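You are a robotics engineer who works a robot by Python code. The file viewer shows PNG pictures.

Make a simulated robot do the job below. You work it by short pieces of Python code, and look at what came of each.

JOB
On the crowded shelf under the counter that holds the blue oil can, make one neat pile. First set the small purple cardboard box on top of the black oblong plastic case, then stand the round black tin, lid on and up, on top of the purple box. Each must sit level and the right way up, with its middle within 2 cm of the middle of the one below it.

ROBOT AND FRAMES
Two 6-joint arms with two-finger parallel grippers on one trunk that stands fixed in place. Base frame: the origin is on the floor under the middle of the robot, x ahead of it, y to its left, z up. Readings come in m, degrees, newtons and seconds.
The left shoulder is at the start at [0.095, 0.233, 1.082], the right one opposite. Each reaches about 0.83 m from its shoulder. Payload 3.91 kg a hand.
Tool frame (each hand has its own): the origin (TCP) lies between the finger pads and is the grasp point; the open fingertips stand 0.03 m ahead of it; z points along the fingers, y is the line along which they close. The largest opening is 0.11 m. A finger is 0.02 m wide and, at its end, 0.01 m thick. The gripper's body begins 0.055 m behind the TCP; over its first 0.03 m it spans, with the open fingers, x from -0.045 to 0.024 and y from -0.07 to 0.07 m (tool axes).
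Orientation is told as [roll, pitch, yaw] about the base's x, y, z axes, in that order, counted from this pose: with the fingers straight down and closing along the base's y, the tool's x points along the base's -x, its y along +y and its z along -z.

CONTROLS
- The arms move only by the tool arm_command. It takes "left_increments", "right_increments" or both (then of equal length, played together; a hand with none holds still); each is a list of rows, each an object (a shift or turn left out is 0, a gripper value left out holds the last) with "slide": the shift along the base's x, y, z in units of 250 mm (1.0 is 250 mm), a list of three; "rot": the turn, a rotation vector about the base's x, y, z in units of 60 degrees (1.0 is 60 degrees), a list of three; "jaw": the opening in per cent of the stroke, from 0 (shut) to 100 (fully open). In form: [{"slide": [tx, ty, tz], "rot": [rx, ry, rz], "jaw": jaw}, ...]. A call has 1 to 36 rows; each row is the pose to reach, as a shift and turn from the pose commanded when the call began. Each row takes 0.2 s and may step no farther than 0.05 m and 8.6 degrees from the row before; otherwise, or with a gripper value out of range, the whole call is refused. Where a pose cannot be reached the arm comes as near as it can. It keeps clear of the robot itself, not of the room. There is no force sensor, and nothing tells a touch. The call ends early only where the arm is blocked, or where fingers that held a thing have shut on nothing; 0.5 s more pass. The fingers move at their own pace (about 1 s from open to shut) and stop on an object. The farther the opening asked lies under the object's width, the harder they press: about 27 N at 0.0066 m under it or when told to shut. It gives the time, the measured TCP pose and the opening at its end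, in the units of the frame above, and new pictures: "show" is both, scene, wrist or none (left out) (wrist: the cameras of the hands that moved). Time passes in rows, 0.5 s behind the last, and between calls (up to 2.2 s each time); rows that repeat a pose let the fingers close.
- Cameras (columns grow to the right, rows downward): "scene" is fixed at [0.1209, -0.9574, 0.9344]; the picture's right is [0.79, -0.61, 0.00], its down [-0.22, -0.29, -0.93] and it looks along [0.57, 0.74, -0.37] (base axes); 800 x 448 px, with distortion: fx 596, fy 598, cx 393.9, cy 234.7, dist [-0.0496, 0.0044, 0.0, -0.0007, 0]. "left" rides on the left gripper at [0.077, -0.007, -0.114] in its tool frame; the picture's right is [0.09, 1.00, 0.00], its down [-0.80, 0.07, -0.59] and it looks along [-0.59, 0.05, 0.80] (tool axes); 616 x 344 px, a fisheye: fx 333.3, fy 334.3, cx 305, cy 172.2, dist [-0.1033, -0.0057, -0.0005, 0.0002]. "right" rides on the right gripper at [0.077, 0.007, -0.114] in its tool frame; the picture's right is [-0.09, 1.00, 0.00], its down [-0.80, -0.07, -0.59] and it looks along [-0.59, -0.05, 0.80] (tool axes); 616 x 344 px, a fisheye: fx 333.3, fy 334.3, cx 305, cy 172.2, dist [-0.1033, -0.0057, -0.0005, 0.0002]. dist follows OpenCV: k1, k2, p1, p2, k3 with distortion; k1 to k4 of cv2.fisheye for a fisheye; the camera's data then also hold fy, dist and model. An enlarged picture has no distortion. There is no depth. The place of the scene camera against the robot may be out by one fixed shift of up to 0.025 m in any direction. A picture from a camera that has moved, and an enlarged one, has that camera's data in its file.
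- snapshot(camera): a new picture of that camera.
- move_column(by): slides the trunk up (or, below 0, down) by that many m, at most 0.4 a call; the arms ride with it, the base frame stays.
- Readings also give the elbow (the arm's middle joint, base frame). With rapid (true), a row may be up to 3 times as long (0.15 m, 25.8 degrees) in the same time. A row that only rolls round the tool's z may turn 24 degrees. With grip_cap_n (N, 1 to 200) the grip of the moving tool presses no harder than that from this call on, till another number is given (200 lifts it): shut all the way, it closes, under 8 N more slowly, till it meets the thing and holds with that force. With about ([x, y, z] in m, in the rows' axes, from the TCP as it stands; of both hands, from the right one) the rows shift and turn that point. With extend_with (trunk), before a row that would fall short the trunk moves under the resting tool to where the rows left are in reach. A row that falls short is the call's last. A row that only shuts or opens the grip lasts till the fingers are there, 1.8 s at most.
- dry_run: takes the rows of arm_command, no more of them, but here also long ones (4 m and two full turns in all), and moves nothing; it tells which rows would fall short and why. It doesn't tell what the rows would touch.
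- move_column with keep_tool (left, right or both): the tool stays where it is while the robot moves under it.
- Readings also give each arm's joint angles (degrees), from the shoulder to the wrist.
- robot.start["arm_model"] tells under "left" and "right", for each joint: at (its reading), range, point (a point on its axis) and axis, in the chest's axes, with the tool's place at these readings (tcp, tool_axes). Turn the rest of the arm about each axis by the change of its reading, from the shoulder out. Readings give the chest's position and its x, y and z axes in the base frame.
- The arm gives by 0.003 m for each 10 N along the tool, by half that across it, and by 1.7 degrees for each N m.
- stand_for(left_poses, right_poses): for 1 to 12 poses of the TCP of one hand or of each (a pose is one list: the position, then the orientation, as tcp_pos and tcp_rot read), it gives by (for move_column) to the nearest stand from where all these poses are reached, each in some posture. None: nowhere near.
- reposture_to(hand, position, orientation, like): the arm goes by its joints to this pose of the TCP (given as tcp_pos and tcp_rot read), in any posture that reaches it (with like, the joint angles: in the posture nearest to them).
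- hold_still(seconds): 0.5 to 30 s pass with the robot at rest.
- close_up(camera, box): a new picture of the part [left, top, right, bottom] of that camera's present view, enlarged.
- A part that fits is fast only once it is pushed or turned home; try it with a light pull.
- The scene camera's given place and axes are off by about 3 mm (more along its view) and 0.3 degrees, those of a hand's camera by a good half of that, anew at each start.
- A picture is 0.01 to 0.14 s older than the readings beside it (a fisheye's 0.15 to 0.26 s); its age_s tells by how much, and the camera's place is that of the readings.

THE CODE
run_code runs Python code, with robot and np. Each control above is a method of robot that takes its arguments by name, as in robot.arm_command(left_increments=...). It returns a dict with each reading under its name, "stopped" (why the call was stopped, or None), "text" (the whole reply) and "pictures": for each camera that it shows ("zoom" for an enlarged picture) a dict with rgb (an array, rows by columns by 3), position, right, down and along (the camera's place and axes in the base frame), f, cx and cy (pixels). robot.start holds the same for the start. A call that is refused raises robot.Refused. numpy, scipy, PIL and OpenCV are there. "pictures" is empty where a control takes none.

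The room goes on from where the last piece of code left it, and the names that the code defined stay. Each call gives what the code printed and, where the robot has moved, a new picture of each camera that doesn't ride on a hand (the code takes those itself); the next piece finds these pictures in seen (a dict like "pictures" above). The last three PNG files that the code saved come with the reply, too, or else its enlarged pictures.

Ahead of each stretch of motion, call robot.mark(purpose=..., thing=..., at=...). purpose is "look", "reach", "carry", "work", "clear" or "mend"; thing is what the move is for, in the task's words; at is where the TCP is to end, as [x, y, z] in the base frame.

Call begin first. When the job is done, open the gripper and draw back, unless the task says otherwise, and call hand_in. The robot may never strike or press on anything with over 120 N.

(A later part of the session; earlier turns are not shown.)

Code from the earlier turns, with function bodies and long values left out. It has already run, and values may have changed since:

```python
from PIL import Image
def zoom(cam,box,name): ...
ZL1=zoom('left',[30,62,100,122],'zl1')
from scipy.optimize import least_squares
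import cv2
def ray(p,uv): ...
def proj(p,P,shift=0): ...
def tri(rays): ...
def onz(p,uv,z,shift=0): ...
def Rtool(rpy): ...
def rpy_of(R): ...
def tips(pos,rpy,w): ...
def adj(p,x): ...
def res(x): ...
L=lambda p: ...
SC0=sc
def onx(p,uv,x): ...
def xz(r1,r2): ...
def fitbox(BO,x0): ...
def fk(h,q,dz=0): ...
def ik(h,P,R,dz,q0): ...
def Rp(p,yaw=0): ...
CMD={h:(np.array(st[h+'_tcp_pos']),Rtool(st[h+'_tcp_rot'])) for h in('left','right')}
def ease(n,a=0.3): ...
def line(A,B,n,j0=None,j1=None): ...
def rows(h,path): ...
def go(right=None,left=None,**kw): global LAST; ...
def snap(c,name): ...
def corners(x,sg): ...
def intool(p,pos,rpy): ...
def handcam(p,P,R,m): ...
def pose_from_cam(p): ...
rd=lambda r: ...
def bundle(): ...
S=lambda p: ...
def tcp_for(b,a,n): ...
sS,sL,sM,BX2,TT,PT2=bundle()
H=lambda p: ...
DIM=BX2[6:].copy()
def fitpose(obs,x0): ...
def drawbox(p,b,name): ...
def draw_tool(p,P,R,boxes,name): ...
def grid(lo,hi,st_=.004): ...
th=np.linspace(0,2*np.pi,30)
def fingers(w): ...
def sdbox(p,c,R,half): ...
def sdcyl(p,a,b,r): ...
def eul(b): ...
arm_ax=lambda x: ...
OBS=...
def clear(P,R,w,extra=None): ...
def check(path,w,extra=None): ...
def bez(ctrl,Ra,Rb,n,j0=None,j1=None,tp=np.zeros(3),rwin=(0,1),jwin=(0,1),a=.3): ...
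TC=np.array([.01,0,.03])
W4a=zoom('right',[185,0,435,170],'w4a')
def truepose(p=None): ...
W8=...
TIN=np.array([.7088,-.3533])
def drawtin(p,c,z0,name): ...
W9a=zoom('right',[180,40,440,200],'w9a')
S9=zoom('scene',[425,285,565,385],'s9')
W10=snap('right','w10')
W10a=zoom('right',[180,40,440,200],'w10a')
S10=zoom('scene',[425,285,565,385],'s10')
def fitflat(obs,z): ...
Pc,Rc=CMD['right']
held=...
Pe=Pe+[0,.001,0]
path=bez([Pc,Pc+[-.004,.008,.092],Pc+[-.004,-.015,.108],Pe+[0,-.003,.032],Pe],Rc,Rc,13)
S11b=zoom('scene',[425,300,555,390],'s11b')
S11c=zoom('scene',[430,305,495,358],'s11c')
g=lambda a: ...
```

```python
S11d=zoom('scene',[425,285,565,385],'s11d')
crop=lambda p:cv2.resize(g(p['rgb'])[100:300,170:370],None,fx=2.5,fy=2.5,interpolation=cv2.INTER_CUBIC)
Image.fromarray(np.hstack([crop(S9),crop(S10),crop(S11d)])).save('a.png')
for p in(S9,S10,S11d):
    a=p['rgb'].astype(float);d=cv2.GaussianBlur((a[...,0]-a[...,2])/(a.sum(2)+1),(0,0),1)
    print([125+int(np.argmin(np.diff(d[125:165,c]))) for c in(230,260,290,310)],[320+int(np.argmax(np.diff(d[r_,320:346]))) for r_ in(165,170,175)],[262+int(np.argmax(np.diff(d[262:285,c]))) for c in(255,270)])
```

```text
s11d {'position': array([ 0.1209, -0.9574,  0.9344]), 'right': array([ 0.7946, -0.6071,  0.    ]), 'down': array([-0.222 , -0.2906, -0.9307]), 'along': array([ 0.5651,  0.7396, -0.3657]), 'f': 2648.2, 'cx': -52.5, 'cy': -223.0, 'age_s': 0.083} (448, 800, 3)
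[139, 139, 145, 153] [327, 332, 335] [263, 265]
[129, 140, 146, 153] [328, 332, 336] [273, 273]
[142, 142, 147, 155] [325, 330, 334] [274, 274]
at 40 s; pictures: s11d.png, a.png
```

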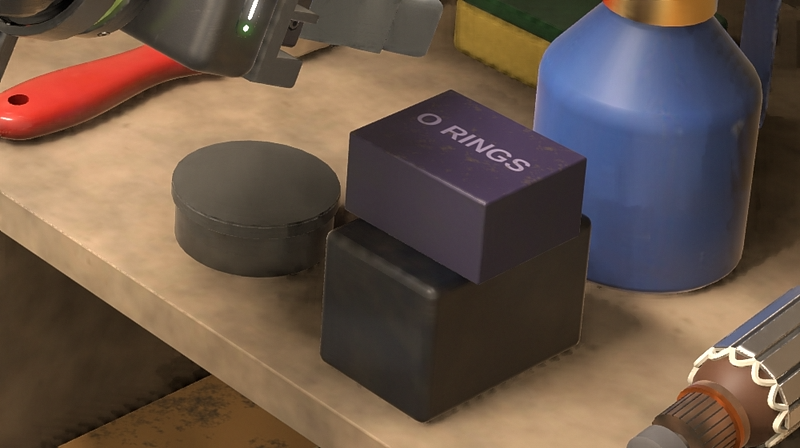

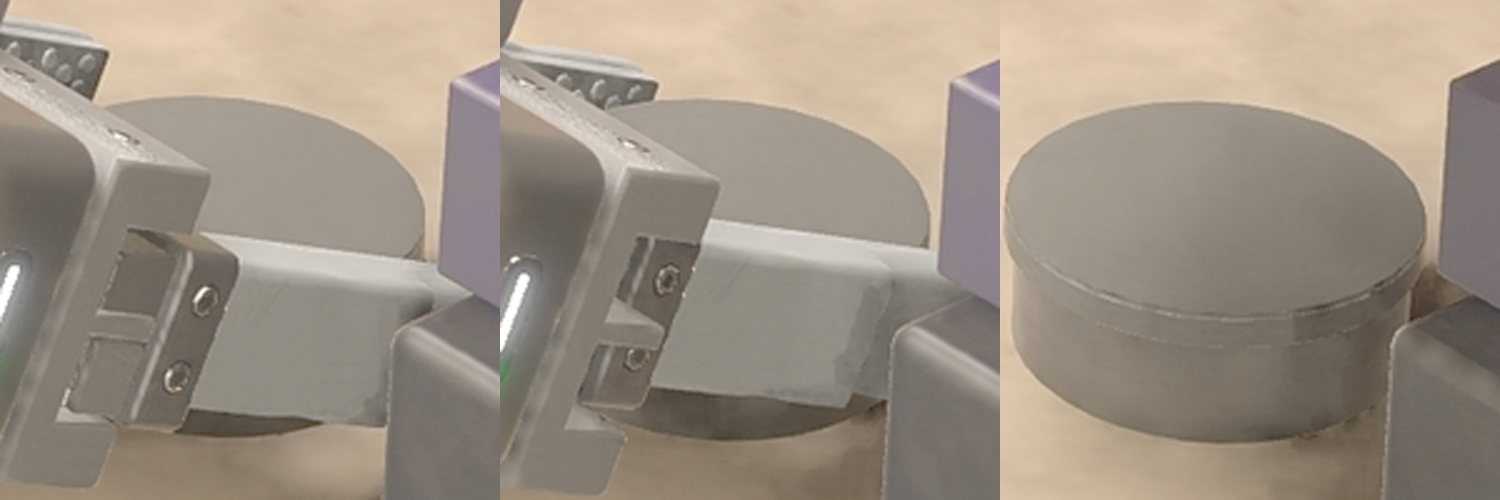

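```python
TIN=np.array([.7085,-.3543])
OBS['tin']=lambda p:sdcyl(p,(*TIN,.42),(*TIN,.4435),.031)
BOXNOW=np.r_[.7108,-.4492,.4708+DIM[2]/2,0,0,0,DIM]
Pc,Rc=CMD['right'];R2=Rp(12,0);c0=Pc+Rc@TC;cg=np.array([TIN[0]+.022,TIN[1]+.0003,.4228])
path=bez([c0,[.72,-.35,.515],[.728,-.353,.48],cg],Rc,R2,11,.05,.078,tp=TC,rwin=(0,.8),jwin=(0,.3))
check(path,.05);t=robot.dry_run(right_increments=rows('right',path))['text'];print(t)
cl=[clear(P,R,j) for P,R,j in path]
if 'every row' in t and min(min(c['box'],c['case'],c['tin'],c['spout']) for c in cl)>=6:
    robot.mark(purpose='mend',thing='round black tin',at=[float(v) for v in path[-1][0]])
    r=go(right=path)
    W12=snap('right','w12');W12a=zoom('right',[180,40,440,200],'w12a');S12=zoom('scene',[425,285,565,385],'s12')
```

```text
[ 0.6944 -0.3851  0.541 ] [ 32.  36.  95.  27. -60.  12.] 0.0 {'shelf': 99, 'case': 49, 'spout': 39, 'can': 51, 'armat': 126, 'box': 19, 'tin': 76}
[ 0.6947 -0.3785  0.5391] [ 31.  35.  95.  26. -59.  12.] 0.0 {'shelf': 97, 'case': 48, 'spout': 42, 'can': 52, 'armat': 128, 'box': 18, 'tin': 74}
[ 0.6956 -0.3686  0.5333] [ 30.  33.  96.  24. -57.  12.] 0.0 {'shelf': 92, 'case': 44, 'spout': 49, 'can': 52, 'armat': 130, 'box': 15, 'tin': 69}
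[ 0.6974 -0.3598  0.521 ] [ 29.  30.  95.  21. -53.  12.] 0.0 {'shelf': 81, 'case': 35, 'spout': 59, 'can': 51, 'armat': 127, 'box': 11, 'tin': 58}
[ 0.6991 -0.3556  0.506 ] [ 27.  28.  94.  19. -49.  11.] 0.0 {'shelf': 67, 'case': 27, 'spout': 71, 'can': 51, 'armat': 125, 'box': 10, 'tin': 45}
[ 0.7004 -0.3539  0.4904] [ 26.  27.  93.  18. -44.  11.] 0.0 {'shelf': 52, 'case': 20, 'spout': 85, 'can': 51, 'armat': 122, 'box': 12, 'tin': 31}
[ 0.7013 -0.3535  0.4746] [ 24.  26.  91.  17. -38.  10.] 0.0 {'shelf': 37, 'case': 18, 'spout': 97, 'can': 50, 'armat': 119, 'box': 12, 'tin': 18}
[ 0.7021 -0.3536  0.4591] [ 23.  24.  88.  16. -33.   9.] 0.0 {'shelf': 23, 'case': 18, 'spout': 109, 'can': 50, 'armat': 117, 'box': 12, 'tin': 8}
[ 0.7028 -0.3538  0.4479] [ 23.  24.  87.  16. -32.   8.] 0.0 {'shelf': 12, 'case': 18, 'spout': 117, 'can': 49, 'armat': 117, 'box': 15, 'tin': 8}
[ 0.7031 -0.354   0.4411] [ 23.  23.  86.  16. -30.   8.] 0.0 {'shelf': 5, 'case': 18, 'spout': 123, 'can': 49, 'armat': 116, 'box': 20, 'tin': 8}
[ 0.7032 -0.354   0.4388] [ 22.  23.  86.  16. -30.   8.] 0.0 {'shelf': 3, 'case': 18, 'spout': 124, 'can': 48, 'armat': 116, 'box': 21, 'tin': 8}
every row is in reach
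time_s: 42.4
left_tcp_pos: [0.5017, 0.1099, 0.3495]
left_tcp_rot: [-15.2, -17.8, 0.2]
left_width: 0.1101
left_joint angles: [17.2, -10.6, 0.0, 109.7, 3.9, -107.2, 5.2]
left_elbow: [0.1974, 0.1664, 0.37]
right_tcp_pos: [0.7027, -0.3552, 0.4391]
right_tcp_rot: [-0.2, -77.8, 0.1]
right_width: 0.0785
right_joint angles: [22.0, 23.7, 0.0, 86.9, 15.8, -30.8, 8.1]
right_elbow: [0.2341, -0.3666, 0.4077]
right joints allow a turn about the tool's z of: [160.0, -180.0]
trunk travel left (down, up): [-0.189, 0.751]
chest position: [0.0039, -0.0012, 0.694]
chest axes: [[1.0, 0.0, -0.0038], [0.0, 1.0, 0.0011], [0.0038, -0.0011, 1.0]]
cmd [ 0.7032 -0.354   0.4388] [  0. -78.  -0.]
w12a {'position': array([ 0.5746, -0.3472,  0.3869]), 'right': array([0.0204, 0.9962, 0.0848]), 'down': array([-0.4118, -0.0689,  0.9087]), 'along': array([ 0.911 , -0.0534,  0.4087]), 'f': 675.9, 'cx': 294.0, 'cy': 434.5, 'age_s': 0.186} (616, 616, 3)
s12 {'position': array([ 0.1209, -0.9574,  0.9344]), 'right': array([ 0.7946, -0.6071,  0.    ]), 'down': array([-0.222 , -0.2906, -0.9307]), 'along': array([ 0.5651,  0.7396, -0.3657]), 'f': 2648.2, 'cx': -52.5, 'cy': -223.0, 'age_s': 0.091} (448, 800, 3)
at 42 s; pictures: scene, w12.png, w12a.png, s12.png
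```

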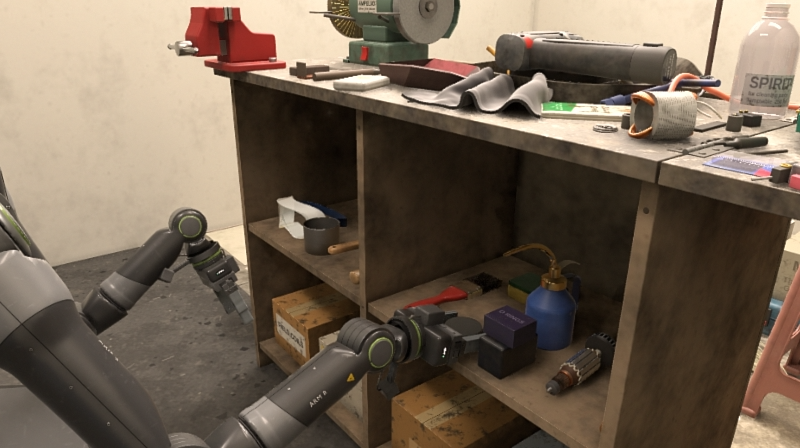

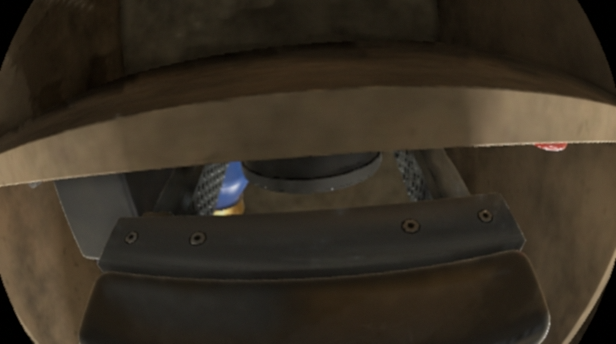

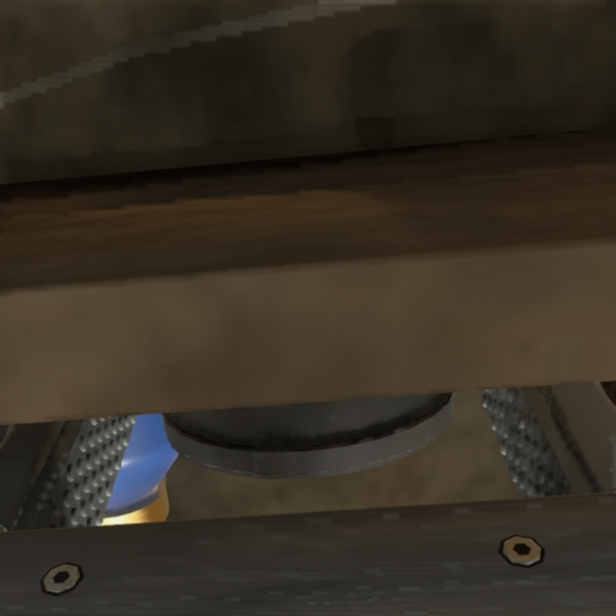

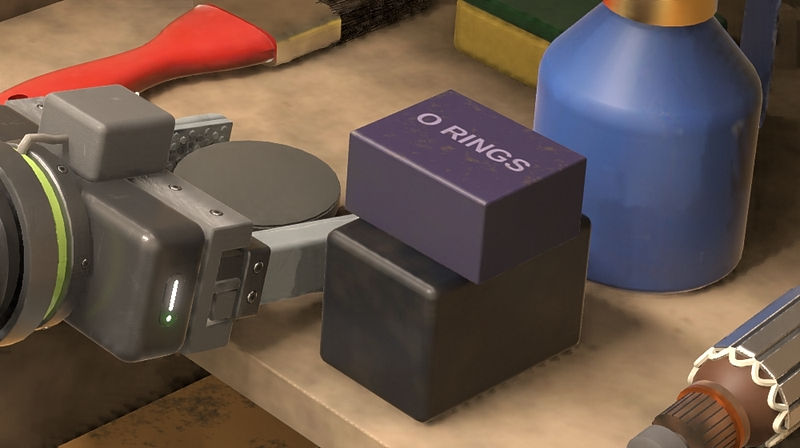

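```python
Pc,Rc=CMD['right'];PG2=Pc.copy()
robot.mark(purpose='mend',thing='round black tin',at=[float(v) for v in Pc])
r=go(right=[(Pc,Rc,0.)],grip_cap_n=200)
W13a=zoom('right',[180,40,440,200],'w13a');S13=zoom('scene',[425,285,565,385],'s13')
if r['right_width']>.055:
    robot.mark(purpose='carry',thing='round black tin',at=[float(v) for v in Pc+[0,0,.01]])
    r=go(right=line((Pc,Rc),(Pc+[0,0,.010],Rc),4))
W14a=zoom('right',[180,40,440,200],'w14a');S14=zoom('scene',[425,285,565,385],'s14')
Image.fromarray(np.hstack([g(W13a['rgb']),g(W14a['rgb'])])).save('a.png');Image.fromarray(np.hstack([S13['rgb'][:,:600],S14['rgb'][:,:600]])).save('b.png')
```

```text
time_s: 43.6
left_tcp_pos: [0.5017, 0.1099, 0.3495]
left_tcp_rot: [-15.2, -17.8, 0.2]
left_width: 0.1101
left_joint angles: [17.2, -10.6, 0.0, 109.7, 3.9, -107.2, 5.2]
left_elbow: [0.1974, 0.1664, 0.37]
right_tcp_pos: [0.7025, -0.3551, 0.4395]
right_tcp_rot: [-0.4, -78.1, 0.3]
right_width: 0.0604
right_joint angles: [22.0, 23.7, 0.0, 86.9, 15.8, -30.5, 8.1]
right_elbow: [0.235, -0.3659, 0.4051]
right joints allow a turn about the tool's z of: [160.0, -180.0]
trunk travel left (down, up): [-0.189, 0.751]
chest position: [0.0038, -0.0012, 0.694]
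chest axes: [[1.0, 0.0, -0.0037], [0.0, 1.0, 0.0011], [0.0037, -0.0011, 1.0]]
cmd [ 0.7032 -0.354   0.4388] [  0. -78.  -0.]
w13a {'position': array([ 0.5752, -0.3467,  0.3861]), 'right': array([0.0193, 0.9961, 0.0856]), 'down': array([-0.4153, -0.0699,  0.907 ]), 'along': array([ 0.9095, -0.0531,  0.4123]), 'f': 675.9, 'cx': 294.0, 'cy': 434.5, 'age_s': 0.19} (616, 616, 3)
s13 {'position': array([ 0.1209, -0.9574,  0.9344]), 'right': array([ 0.7946, -0.6071,  0.    ]), 'down': array([-0.222 , -0.2906, -0.9307]), 'along': array([ 0.5651,  0.7396, -0.3657]), 'f': 2648.2, 'cx': -52.5, 'cy': -223.0, 'age_s': 0.095} (448, 800, 3)
time_s: 44.9
left_tcp_pos: [0.5017, 0.11, 0.3495]
left_tcp_rot: [-15.2, -17.8, 0.2]
left_width: 0.1101
left_joint angles: [17.2, -10.6, 0.0, 109.7, 3.9, -107.2, 5.2]
left_elbow: [0.1974, 0.1664, 0.37]
right_tcp_pos: [0.7034, -0.3548, 0.4495]
right_tcp_rot: [-0.1, -77.8, 0.2]
right_width: 0.0604
right_joint angles: [22.5, 24.2, 0.0, 87.9, 15.8, -32.1, 8.7]
right_elbow: [0.2372, -0.3711, 0.4072]
right joints allow a turn about the tool's z of: [160.0, -180.0]
trunk travel left (down, up): [-0.189, 0.751]
chest position: [0.004, -0.0012, 0.6939]
chest axes: [[1.0, 0.0, -0.0038], [0.0, 1.0, 0.0012], [0.0038, -0.0012, 1.0]]
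cmd [ 0.7032 -0.354   0.4488] [  0. -78.  -0.]
w14a {'position': array([ 0.5753, -0.3467,  0.3954]), 'right': array([0.0189, 0.9963, 0.0848]), 'down': array([-0.4142, -0.0694,  0.9076]), 'along': array([ 0.91  , -0.0523,  0.4112]), 'f': 675.9, 'cx': 294.0, 'cy': 434.5, 'age_s': 0.21} (616, 616, 3)
s14 {'position': array([ 0.1209, -0.9574,  0.9344]), 'right': array([ 0.7946, -0.6071,  0.    ]), 'down': array([-0.222 , -0.2906, -0.9307]), 'along': array([ 0.5651,  0.7396, -0.3657]), 'f': 2648.2, 'cx': -52.5, 'cy': -223.0, 'age_s': 0.082} (448, 800, 3)
at 45 s; pictures: scene, s14.png, a.png, b.png
```

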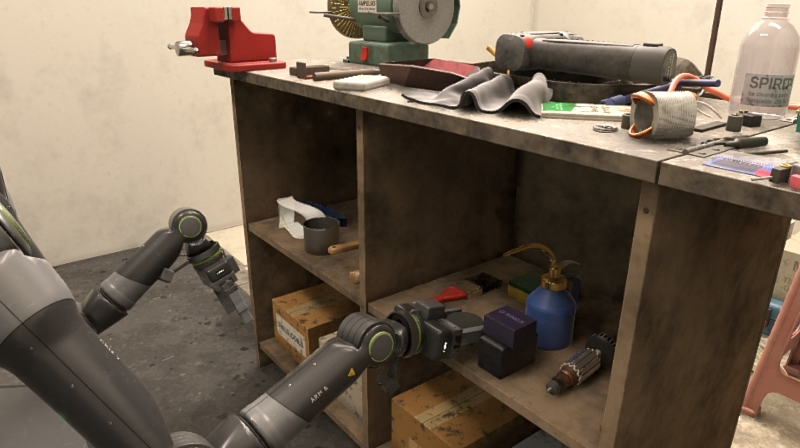

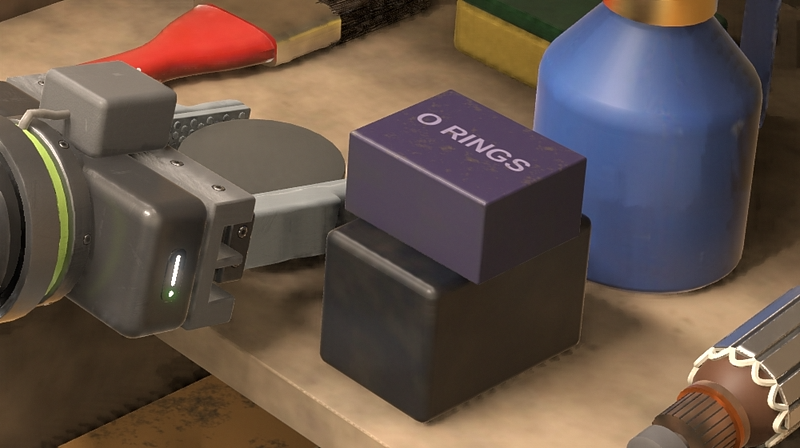

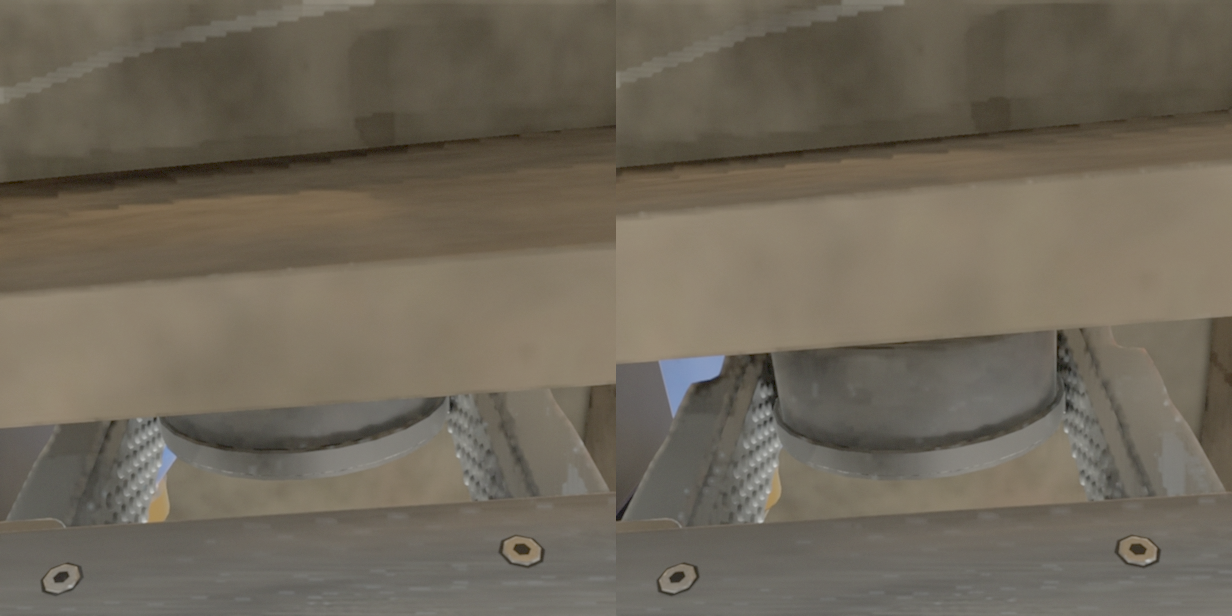

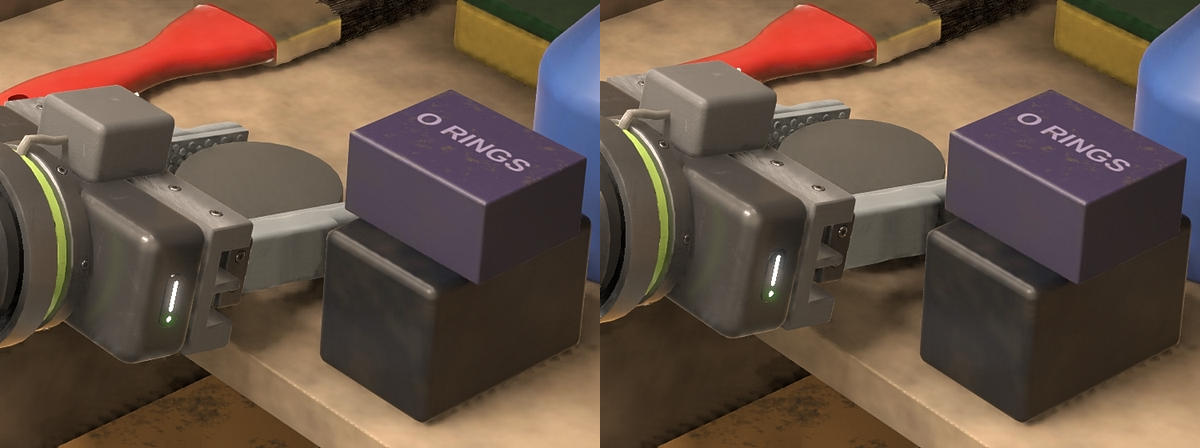

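```python
Pc,Rc=CMD['right'];OBS.pop('tin',None)
Pe=PG2+[.7105-.7090,-.4495+.3543,.0498+.0293+.0015]
path=bez([Pc,Pc+[-.003,.008,.082],Pc+[-.003,-.015,.098],Pe+[0,-.003,.032],Pe],Rc,Rc,16)
held=(np.vstack([np.c_[TIN[0]+rr*np.cos(th),-.3543+rr*np.sin(th),z+0*th] for z in(.421,.432,.4434) for rr in(.031,.015)])-PG2)@Rc
cl=[clear(P,R,.061,held) for P,R,_ in path];print([(c['box'],c['spout'],c['can']) for c in cl])
t=robot.dry_run(right_increments=rows('right',path))['text'];print(t)
assert 'every row' in t and all(c['box']>=7 for c in cl[:-2]) and all(c['spout']>15 for c in cl)
robot.mark(purpose='carry',thing='round black tin',at=[float(v) for v in Pe])
r=go(right=path)
W15=snap('right','w15');W15a=zoom('right',[180,40,440,200],'w15a');S15=zoom('scene',[445,270,575,385],'s15')
Image.fromarray(g(W15a['rgb'])).save('w15a.png')
```

```text
[(21, 115, 52), (21, 112, 53), (21, 106, 53), (21, 99, 54), (21, 89, 54), (17, 76, 52), (13, 64, 50), (14, 54, 46), (18, 44, 42), (22, 38, 41), (22, 35, 38), (20, 35, 35), (14, 34, 34), (8, 36, 35), (3, 38, 35), (2, 38, 35)]
every row is in reach
time_s: 48.4
left_tcp_pos: [0.5017, 0.11, 0.3497]
left_tcp_rot: [-15.2, -17.8, 0.2]
left_width: 0.1101
left_joint angles: [17.2, -10.6, 0.0, 109.7, 4.0, -107.2, 5.3]
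left_elbow: [0.1984, 0.163, 0.3724]
right_tcp_pos: [0.705, -0.4505, 0.5211]
right_tcp_rot: [-0.5, -78.1, 0.4]
right_width: 0.0604
right_joint angles: [25.7, 40.9, 0.0, 85.8, 34.4, -33.6, 6.2]
right_elbow: [0.2416, -0.4535, 0.4674]
right joints allow a turn about the tool's z of: [160.0, -170.0]
trunk travel left (down, up): [-0.189, 0.751]
chest position: [0.0038, -0.0014, 0.694]
chest axes: [[1.0, 0.0, -0.0035], [0.0, 1.0, 0.0015], [0.0035, -0.0015, 1.0]]
cmd [ 0.7047 -0.4492  0.5194] [  0. -78.  -0.]
w15a {'position': array([ 0.5768, -0.4406,  0.4687]), 'right': array([0.0188, 0.9962, 0.0847]), 'down': array([-0.4182, -0.0691,  0.9057]), 'along': array([ 0.9081, -0.0525,  0.4153]), 'f': 675.9, 'cx': 294.0, 'cy': 434.5, 'age_s': 0.204} (616, 616, 3)
s15 {'position': array([ 0.1209, -0.9574,  0.9344]), 'right': array([ 0.7946, -0.6071,  0.    ]), 'down': array([-0.222 , -0.2906, -0.9307]), 'along': array([ 0.5651,  0.7396, -0.3657]), 'f': 2305.0, 'cx': -52.1, 'cy': -136.3, 'age_s': 0.076} (448, 800, 3)
at 48 s; pictures: scene, w15.png, s15.png, w15a.png
```

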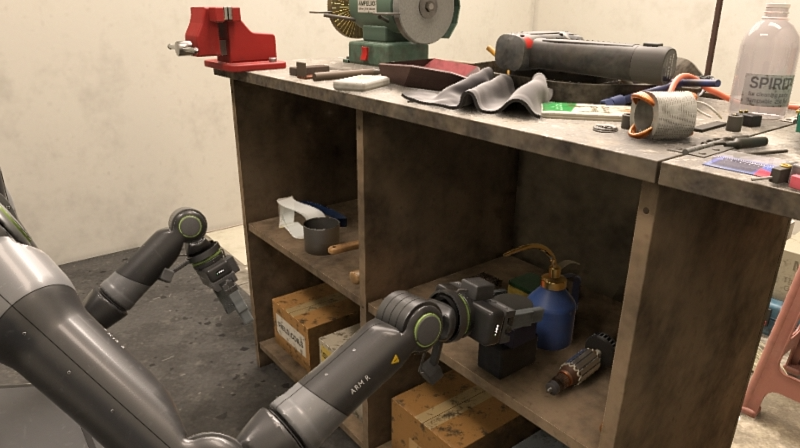

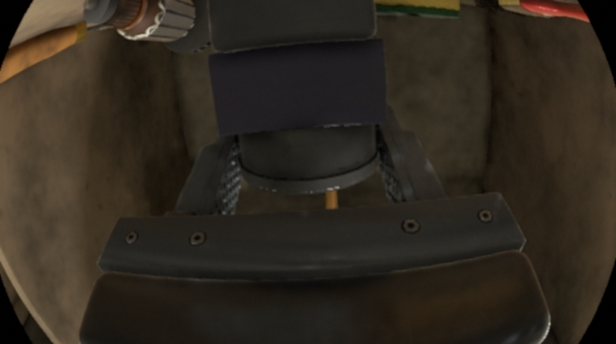

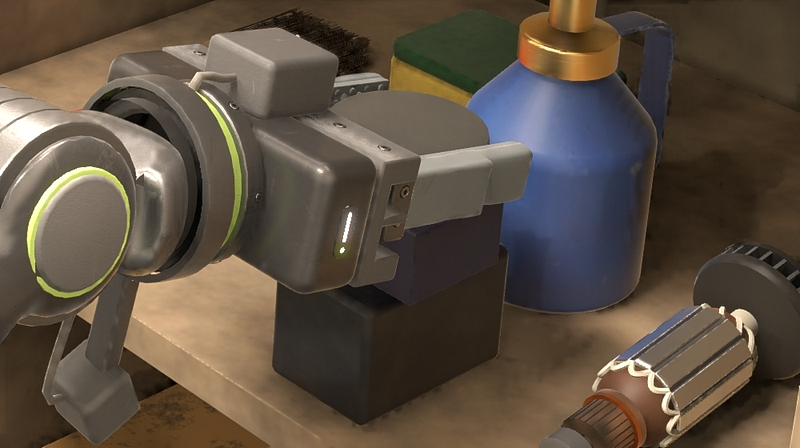

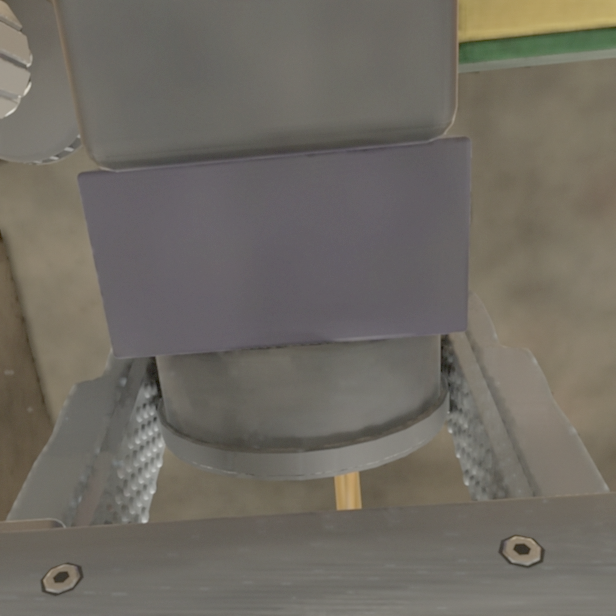

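```python
Pt,Rt=truepose(W15);Hc=H(W15a)
ob=[((-1,-1,-1),(78,173)),((-1,1,-1),(471,136)),((-1,1,1),(467,332)),((-1,-1,1),(113,359))]
s=least_squares(lambda x:np.concatenate([proj(Hc,corners(np.r_[x[:3],0,0,x[3],DIM],[sg]))[0]-uv for sg,uv in ob]),[.71,-.45,.485,0]);print('box',s.x,'top',s.x[2]+DIM[2]/2,np.round(s.fun,1))
tt=np.linspace(0,2*np.pi,1500)
def circ(c,rr): return np.c_[c[0]+rr*np.cos(tt),c[1]+rr*np.sin(tt),c[2]+0*tt]
pts=[(161,432),(185,459),(240,476),(300,479),(360,471),(420,446),(448,412)]
s2=least_squares(lambda c:[np.linalg.norm(proj(Hc,circ(c,.0306))-p,axis=1).min() for p in pts],[.71,-.45,.524],diff_step=1e-4);print('lid top',s2.x,np.round(s2.fun,1))
print('bottom front',onx(Hc,(290,346),s2.x[0]-.0283))
for uv in[(335,101),(390,90),(450,100),(490,136)]:
    print([np.linalg.norm(onz(S(S15),uv,z)[:2]-[.7105,-.4495]).round(4) for z in(.521,.523,.525)])
```

```text
poses [array([ 0.7047, -0.4492,  0.5194]), array([ 0.705 , -0.4505,  0.5211]), array([ 0.7041, -0.4477,  0.5209])]
box [ 0.7111 -0.4497  0.4864  0.2174] top 0.5009906092334472 [-1.7  0.4  0.4  1.1  0.3 -0.6  1.1 -1. ]
lid top [ 0.7139 -0.4493  0.5243] [0.8 1.8 0.5 0.9 1.5 0.6 0.2]
bottom front [ 0.6856 -0.4494  0.5008]
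[np.float64(0.0362), np.float64(0.0337), np.float64(0.0315)]
[np.float64(0.0383), np.float64(0.0344), np.float64(0.0304)]
[np.float64(0.0377), np.float64(0.034), np.float64(0.0305)]
[np.float64(0.032), np.float64(0.0312), np.float64(0.0308)]
at 48 s; pictures: none, as the robot has not moved
```

```python
Pc,Rc=CMD['right'];Pd=Pc+[-.0007,0,-.0019]
robot.mark(purpose='carry',thing='round black tin',at=[float(v) for v in Pd])
r=go(right=[(Pc+[-.0007,0,-.001],Rc,None),(Pd,Rc,None),(Pd,Rc,.085)])
if r['right_width']>.08 and not r['stopped']:
    Pf=Pd+[-.15,0,.03]
    robot.mark(purpose='clear',thing='round black tin',at=[float(v) for v in Pf])
    r=go(right=line((Pd,Rc),(Pf,Rc),9))
W16=snap('right','w16');W16a=zoom('right',[230,0,390,110],'w16a');S16=zoom('scene',[445,270,575,385],'s16')
Image.fromarray(g(W16a['rgb'])).save('w16a.png')
```

```text
time_s: 49.5
left_tcp_pos: [0.5017, 0.1099, 0.3495]
left_tcp_rot: [-15.2, -17.8, 0.2]
left_width: 0.1101
left_joint angles: [17.2, -10.6, 0.0, 109.7, 4.0, -107.2, 5.3]
left_elbow: [0.2013, 0.1654, 0.368]
right_tcp_pos: [0.7048, -0.4495, 0.5168]
right_tcp_rot: [-0.1, -78.1, 0.1]
right_width: 0.0848
right_joint angles: [25.5, 40.6, 0.0, 85.6, 34.4, -33.2, 6.0]
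right_elbow: [0.2371, -0.4539, 0.4688]
right joints allow a turn about the tool's z of: [160.0, -170.0]
trunk travel left (down, up): [-0.189, 0.751]
chest position: [0.0039, -0.0015, 0.6939]
chest axes: [[1.0, 0.0001, -0.0037], [-0.0001, 1.0, 0.0016], [0.0037, -0.0016, 1.0]]
cmd [ 0.704  -0.4492  0.5175] [  0. -78.  -0.]
time_s: 51.8
left_tcp_pos: [0.5017, 0.11, 0.3495]
left_tcp_rot: [-15.2, -17.8, 0.2]
left_width: 0.1101
left_joint angles: [17.2, -10.5, 0.0, 109.6, 4.1, -107.1, 5.3]
left_elbow: [0.2002, 0.1666, 0.3702]
right_tcp_pos: [0.5541, -0.4487, 0.5465]
right_tcp_rot: [0.0, -78.1, 0.0]
right_width: 0.0848
right_joint angles: [-0.2, 64.0, 0.0, 116.7, 19.1, -33.3, 47.2]
right_elbow: [0.1003, -0.5495, 0.5409]
right joints allow a turn about the tool's z of: [120.0, -220.0]
trunk travel left (down, up): [-0.189, 0.751]
chest position: [0.0034, -0.0017, 0.6939]
chest axes: [[1.0, 0.0, -0.003], [0.0, 1.0, 0.0019], [0.003, -0.0019, 1.0]]
cmd [ 0.554  -0.4492  0.5475] [  0. -78.  -0.]
w16a {'position': array([ 0.4265, -0.4417,  0.4945]), 'right': array([0.018, 0.996, 0.087]), 'down': array([-0.416 , -0.0717,  0.9065]), 'along': array([ 0.9092, -0.0524,  0.4131]), 'f': 1089.1, 'cx': 287.4, 'cy': 742.6, 'age_s': 0.198} (616, 616, 3)
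s16 {'position': array([ 0.1209, -0.9574,  0.9344]), 'right': array([ 0.7946, -0.6071,  0.    ]), 'down': array([-0.222 , -0.2906, -0.9307]), 'along': array([ 0.5651,  0.7396, -0.3657]), 'f': 2305.0, 'cx': -52.1, 'cy': -136.3, 'age_s': 0.069} (448, 800, 3)
at 52 s; pictures: scene, w16.png, s16.png, w16a.png
```

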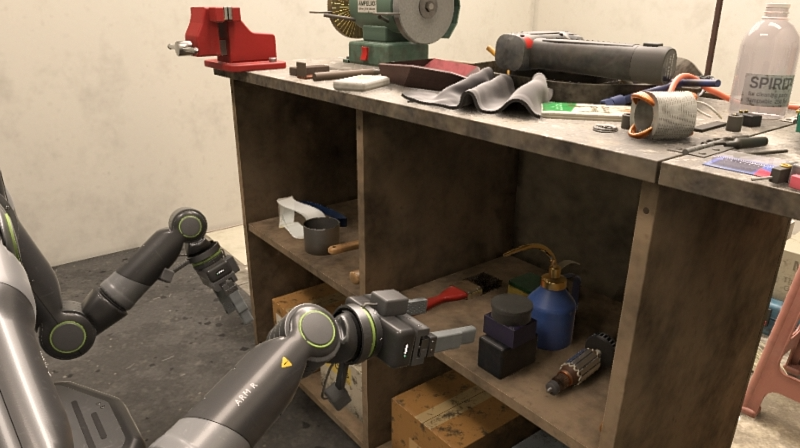

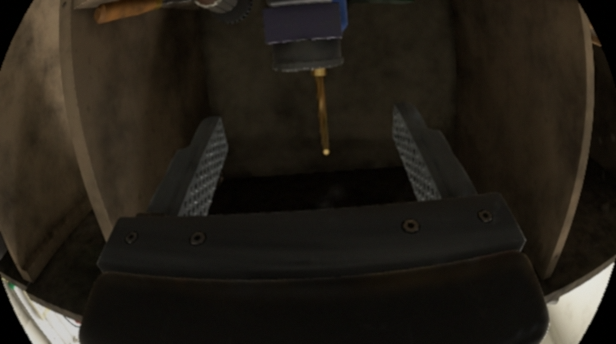

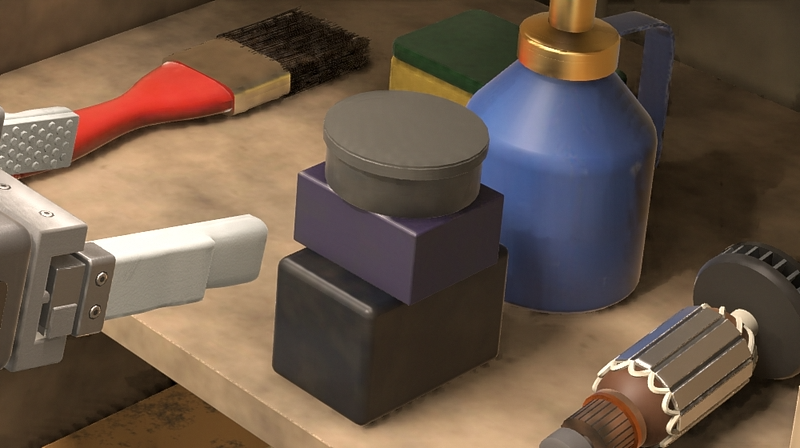

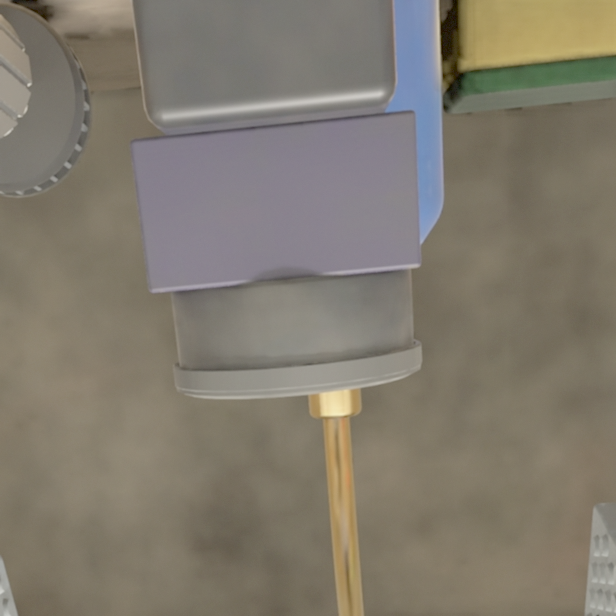

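```python
Pt,Rt=truepose(W16)
print('tin top',tri([ray(S(S16),(406,129)),ray(H(W16a),(299,376))]))
for n,a,b in[('box tf+',(299,171),(421,267)),('box tf-',(415,235),(150,293))]:print(n,tri([ray(S(S16),a),ray(H(W16a),b)]))
fitflat([(S(S16),(1,-1,1),(505,195)),(S(S16),(-1,1,1),(298,171)),(S(S16),(-1,-1,1),(415,235)),(S(S16),(-1,-1,-1),(410,305))],.4708+DIM[2]/2)
print('shaft',onz(S(zoom('scene',[535,365,585,405],'sh')),(0,0),.43))
Lc=adj(ZL1,sL)
print('file before',[onz(Lc,uv,z) for uv,z in[((142,247),.4318),((256,415),.430),((280,452),.428),((327,542),.426)]])
print('file after',[onz(W4a,uv,z) for uv,z in[((360,311),.427),((440,357),.424)]],[onz(W8,uv,z) for uv,z in[((33,83),.432),((115,71),.430)]])
Image.fromarray(cv2.resize(g(W8['rgb'])[0:150,0:300],None,fx=3,fy=3,interpolation=cv2.INTER_CUBIC)).save('a.png')
SCf=robot.snapshot(camera='scene')['pictures']['scene']
Image.fromarray(np.hstack([cv2.resize(p['rgb'][220:448,380:640],None,fx=2.2,fy=2.2,interpolation=cv2.INTER_CUBIC) for p in(SC0,SCf)])).save('b.png')
```

```text
poses [array([ 0.554 , -0.4492,  0.5475]), array([ 0.5541, -0.4487,  0.5465]), array([ 0.5539, -0.4488,  0.5464])]
tin top (array([ 0.7113, -0.4489,  0.5237]), [np.float64(4.6561366925639256e-05), np.float64(4.656136692565434e-05)])
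box tf+ (array([ 0.686 , -0.42  ,  0.5011]), [np.float64(0.0002772988325655409), np.float64(0.0002772988325654174)])
box tf- (array([ 0.6853, -0.4793,  0.5012]), [np.float64(0.00028769138764307315), np.float64(0.00028769138764290293)])
[ 0.7115 -0.4483 -0.1074] [-1.5  0.4  1.5  0.6  0.6  0.1 -0.5 -0.8]
sh {'position': array([ 0.1209, -0.9574,  0.9344]), 'right': array([ 0.7946, -0.6071,  0.    ]), 'down': array([-0.222 , -0.2906, -0.9307]), 'along': array([ 0.5651,  0.7396, -0.3657]), 'f': 6547.2, 'cx': -1440.3, 'cy': -1434.7, 'age_s': 0.069} (448, 800, 3)
shaft [ 0.7181 -0.477   0.43  ]
file before [array([ 0.6805, -0.6161,  0.4318]), array([ 0.7697, -0.6136,  0.43  ]), array([ 0.7931, -0.6154,  0.428 ]), array([ 0.8548, -0.6234,  0.426 ])]
file after [array([ 0.8342, -0.5915,  0.427 ]), array([ 0.8918, -0.5723,  0.424 ])] [array([ 0.6832, -0.6321,  0.432 ]), array([ 0.7619, -0.6012,  0.43  ])]
at 52 s; pictures: sh.png, a.png, b.png
```

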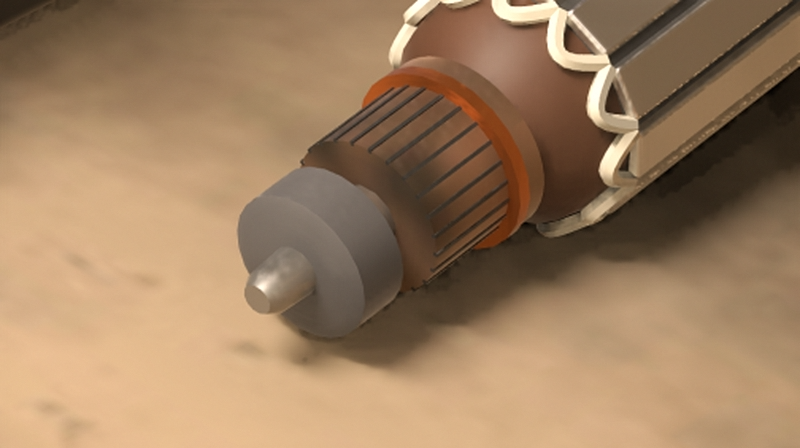

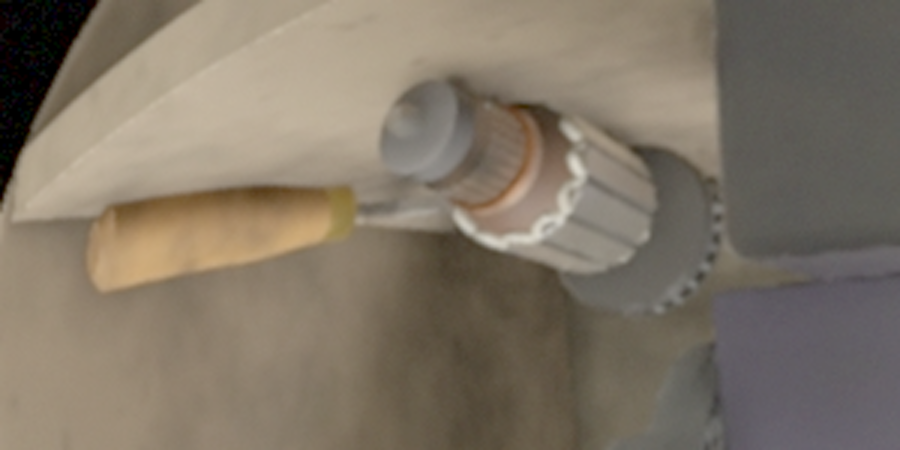

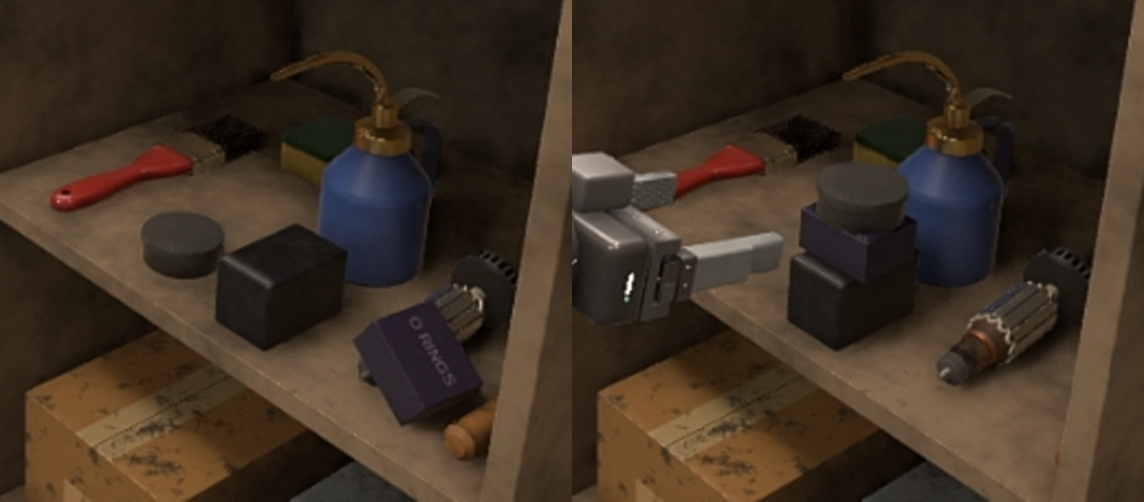

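Request:
hand_in()

```text
Handed in.
```

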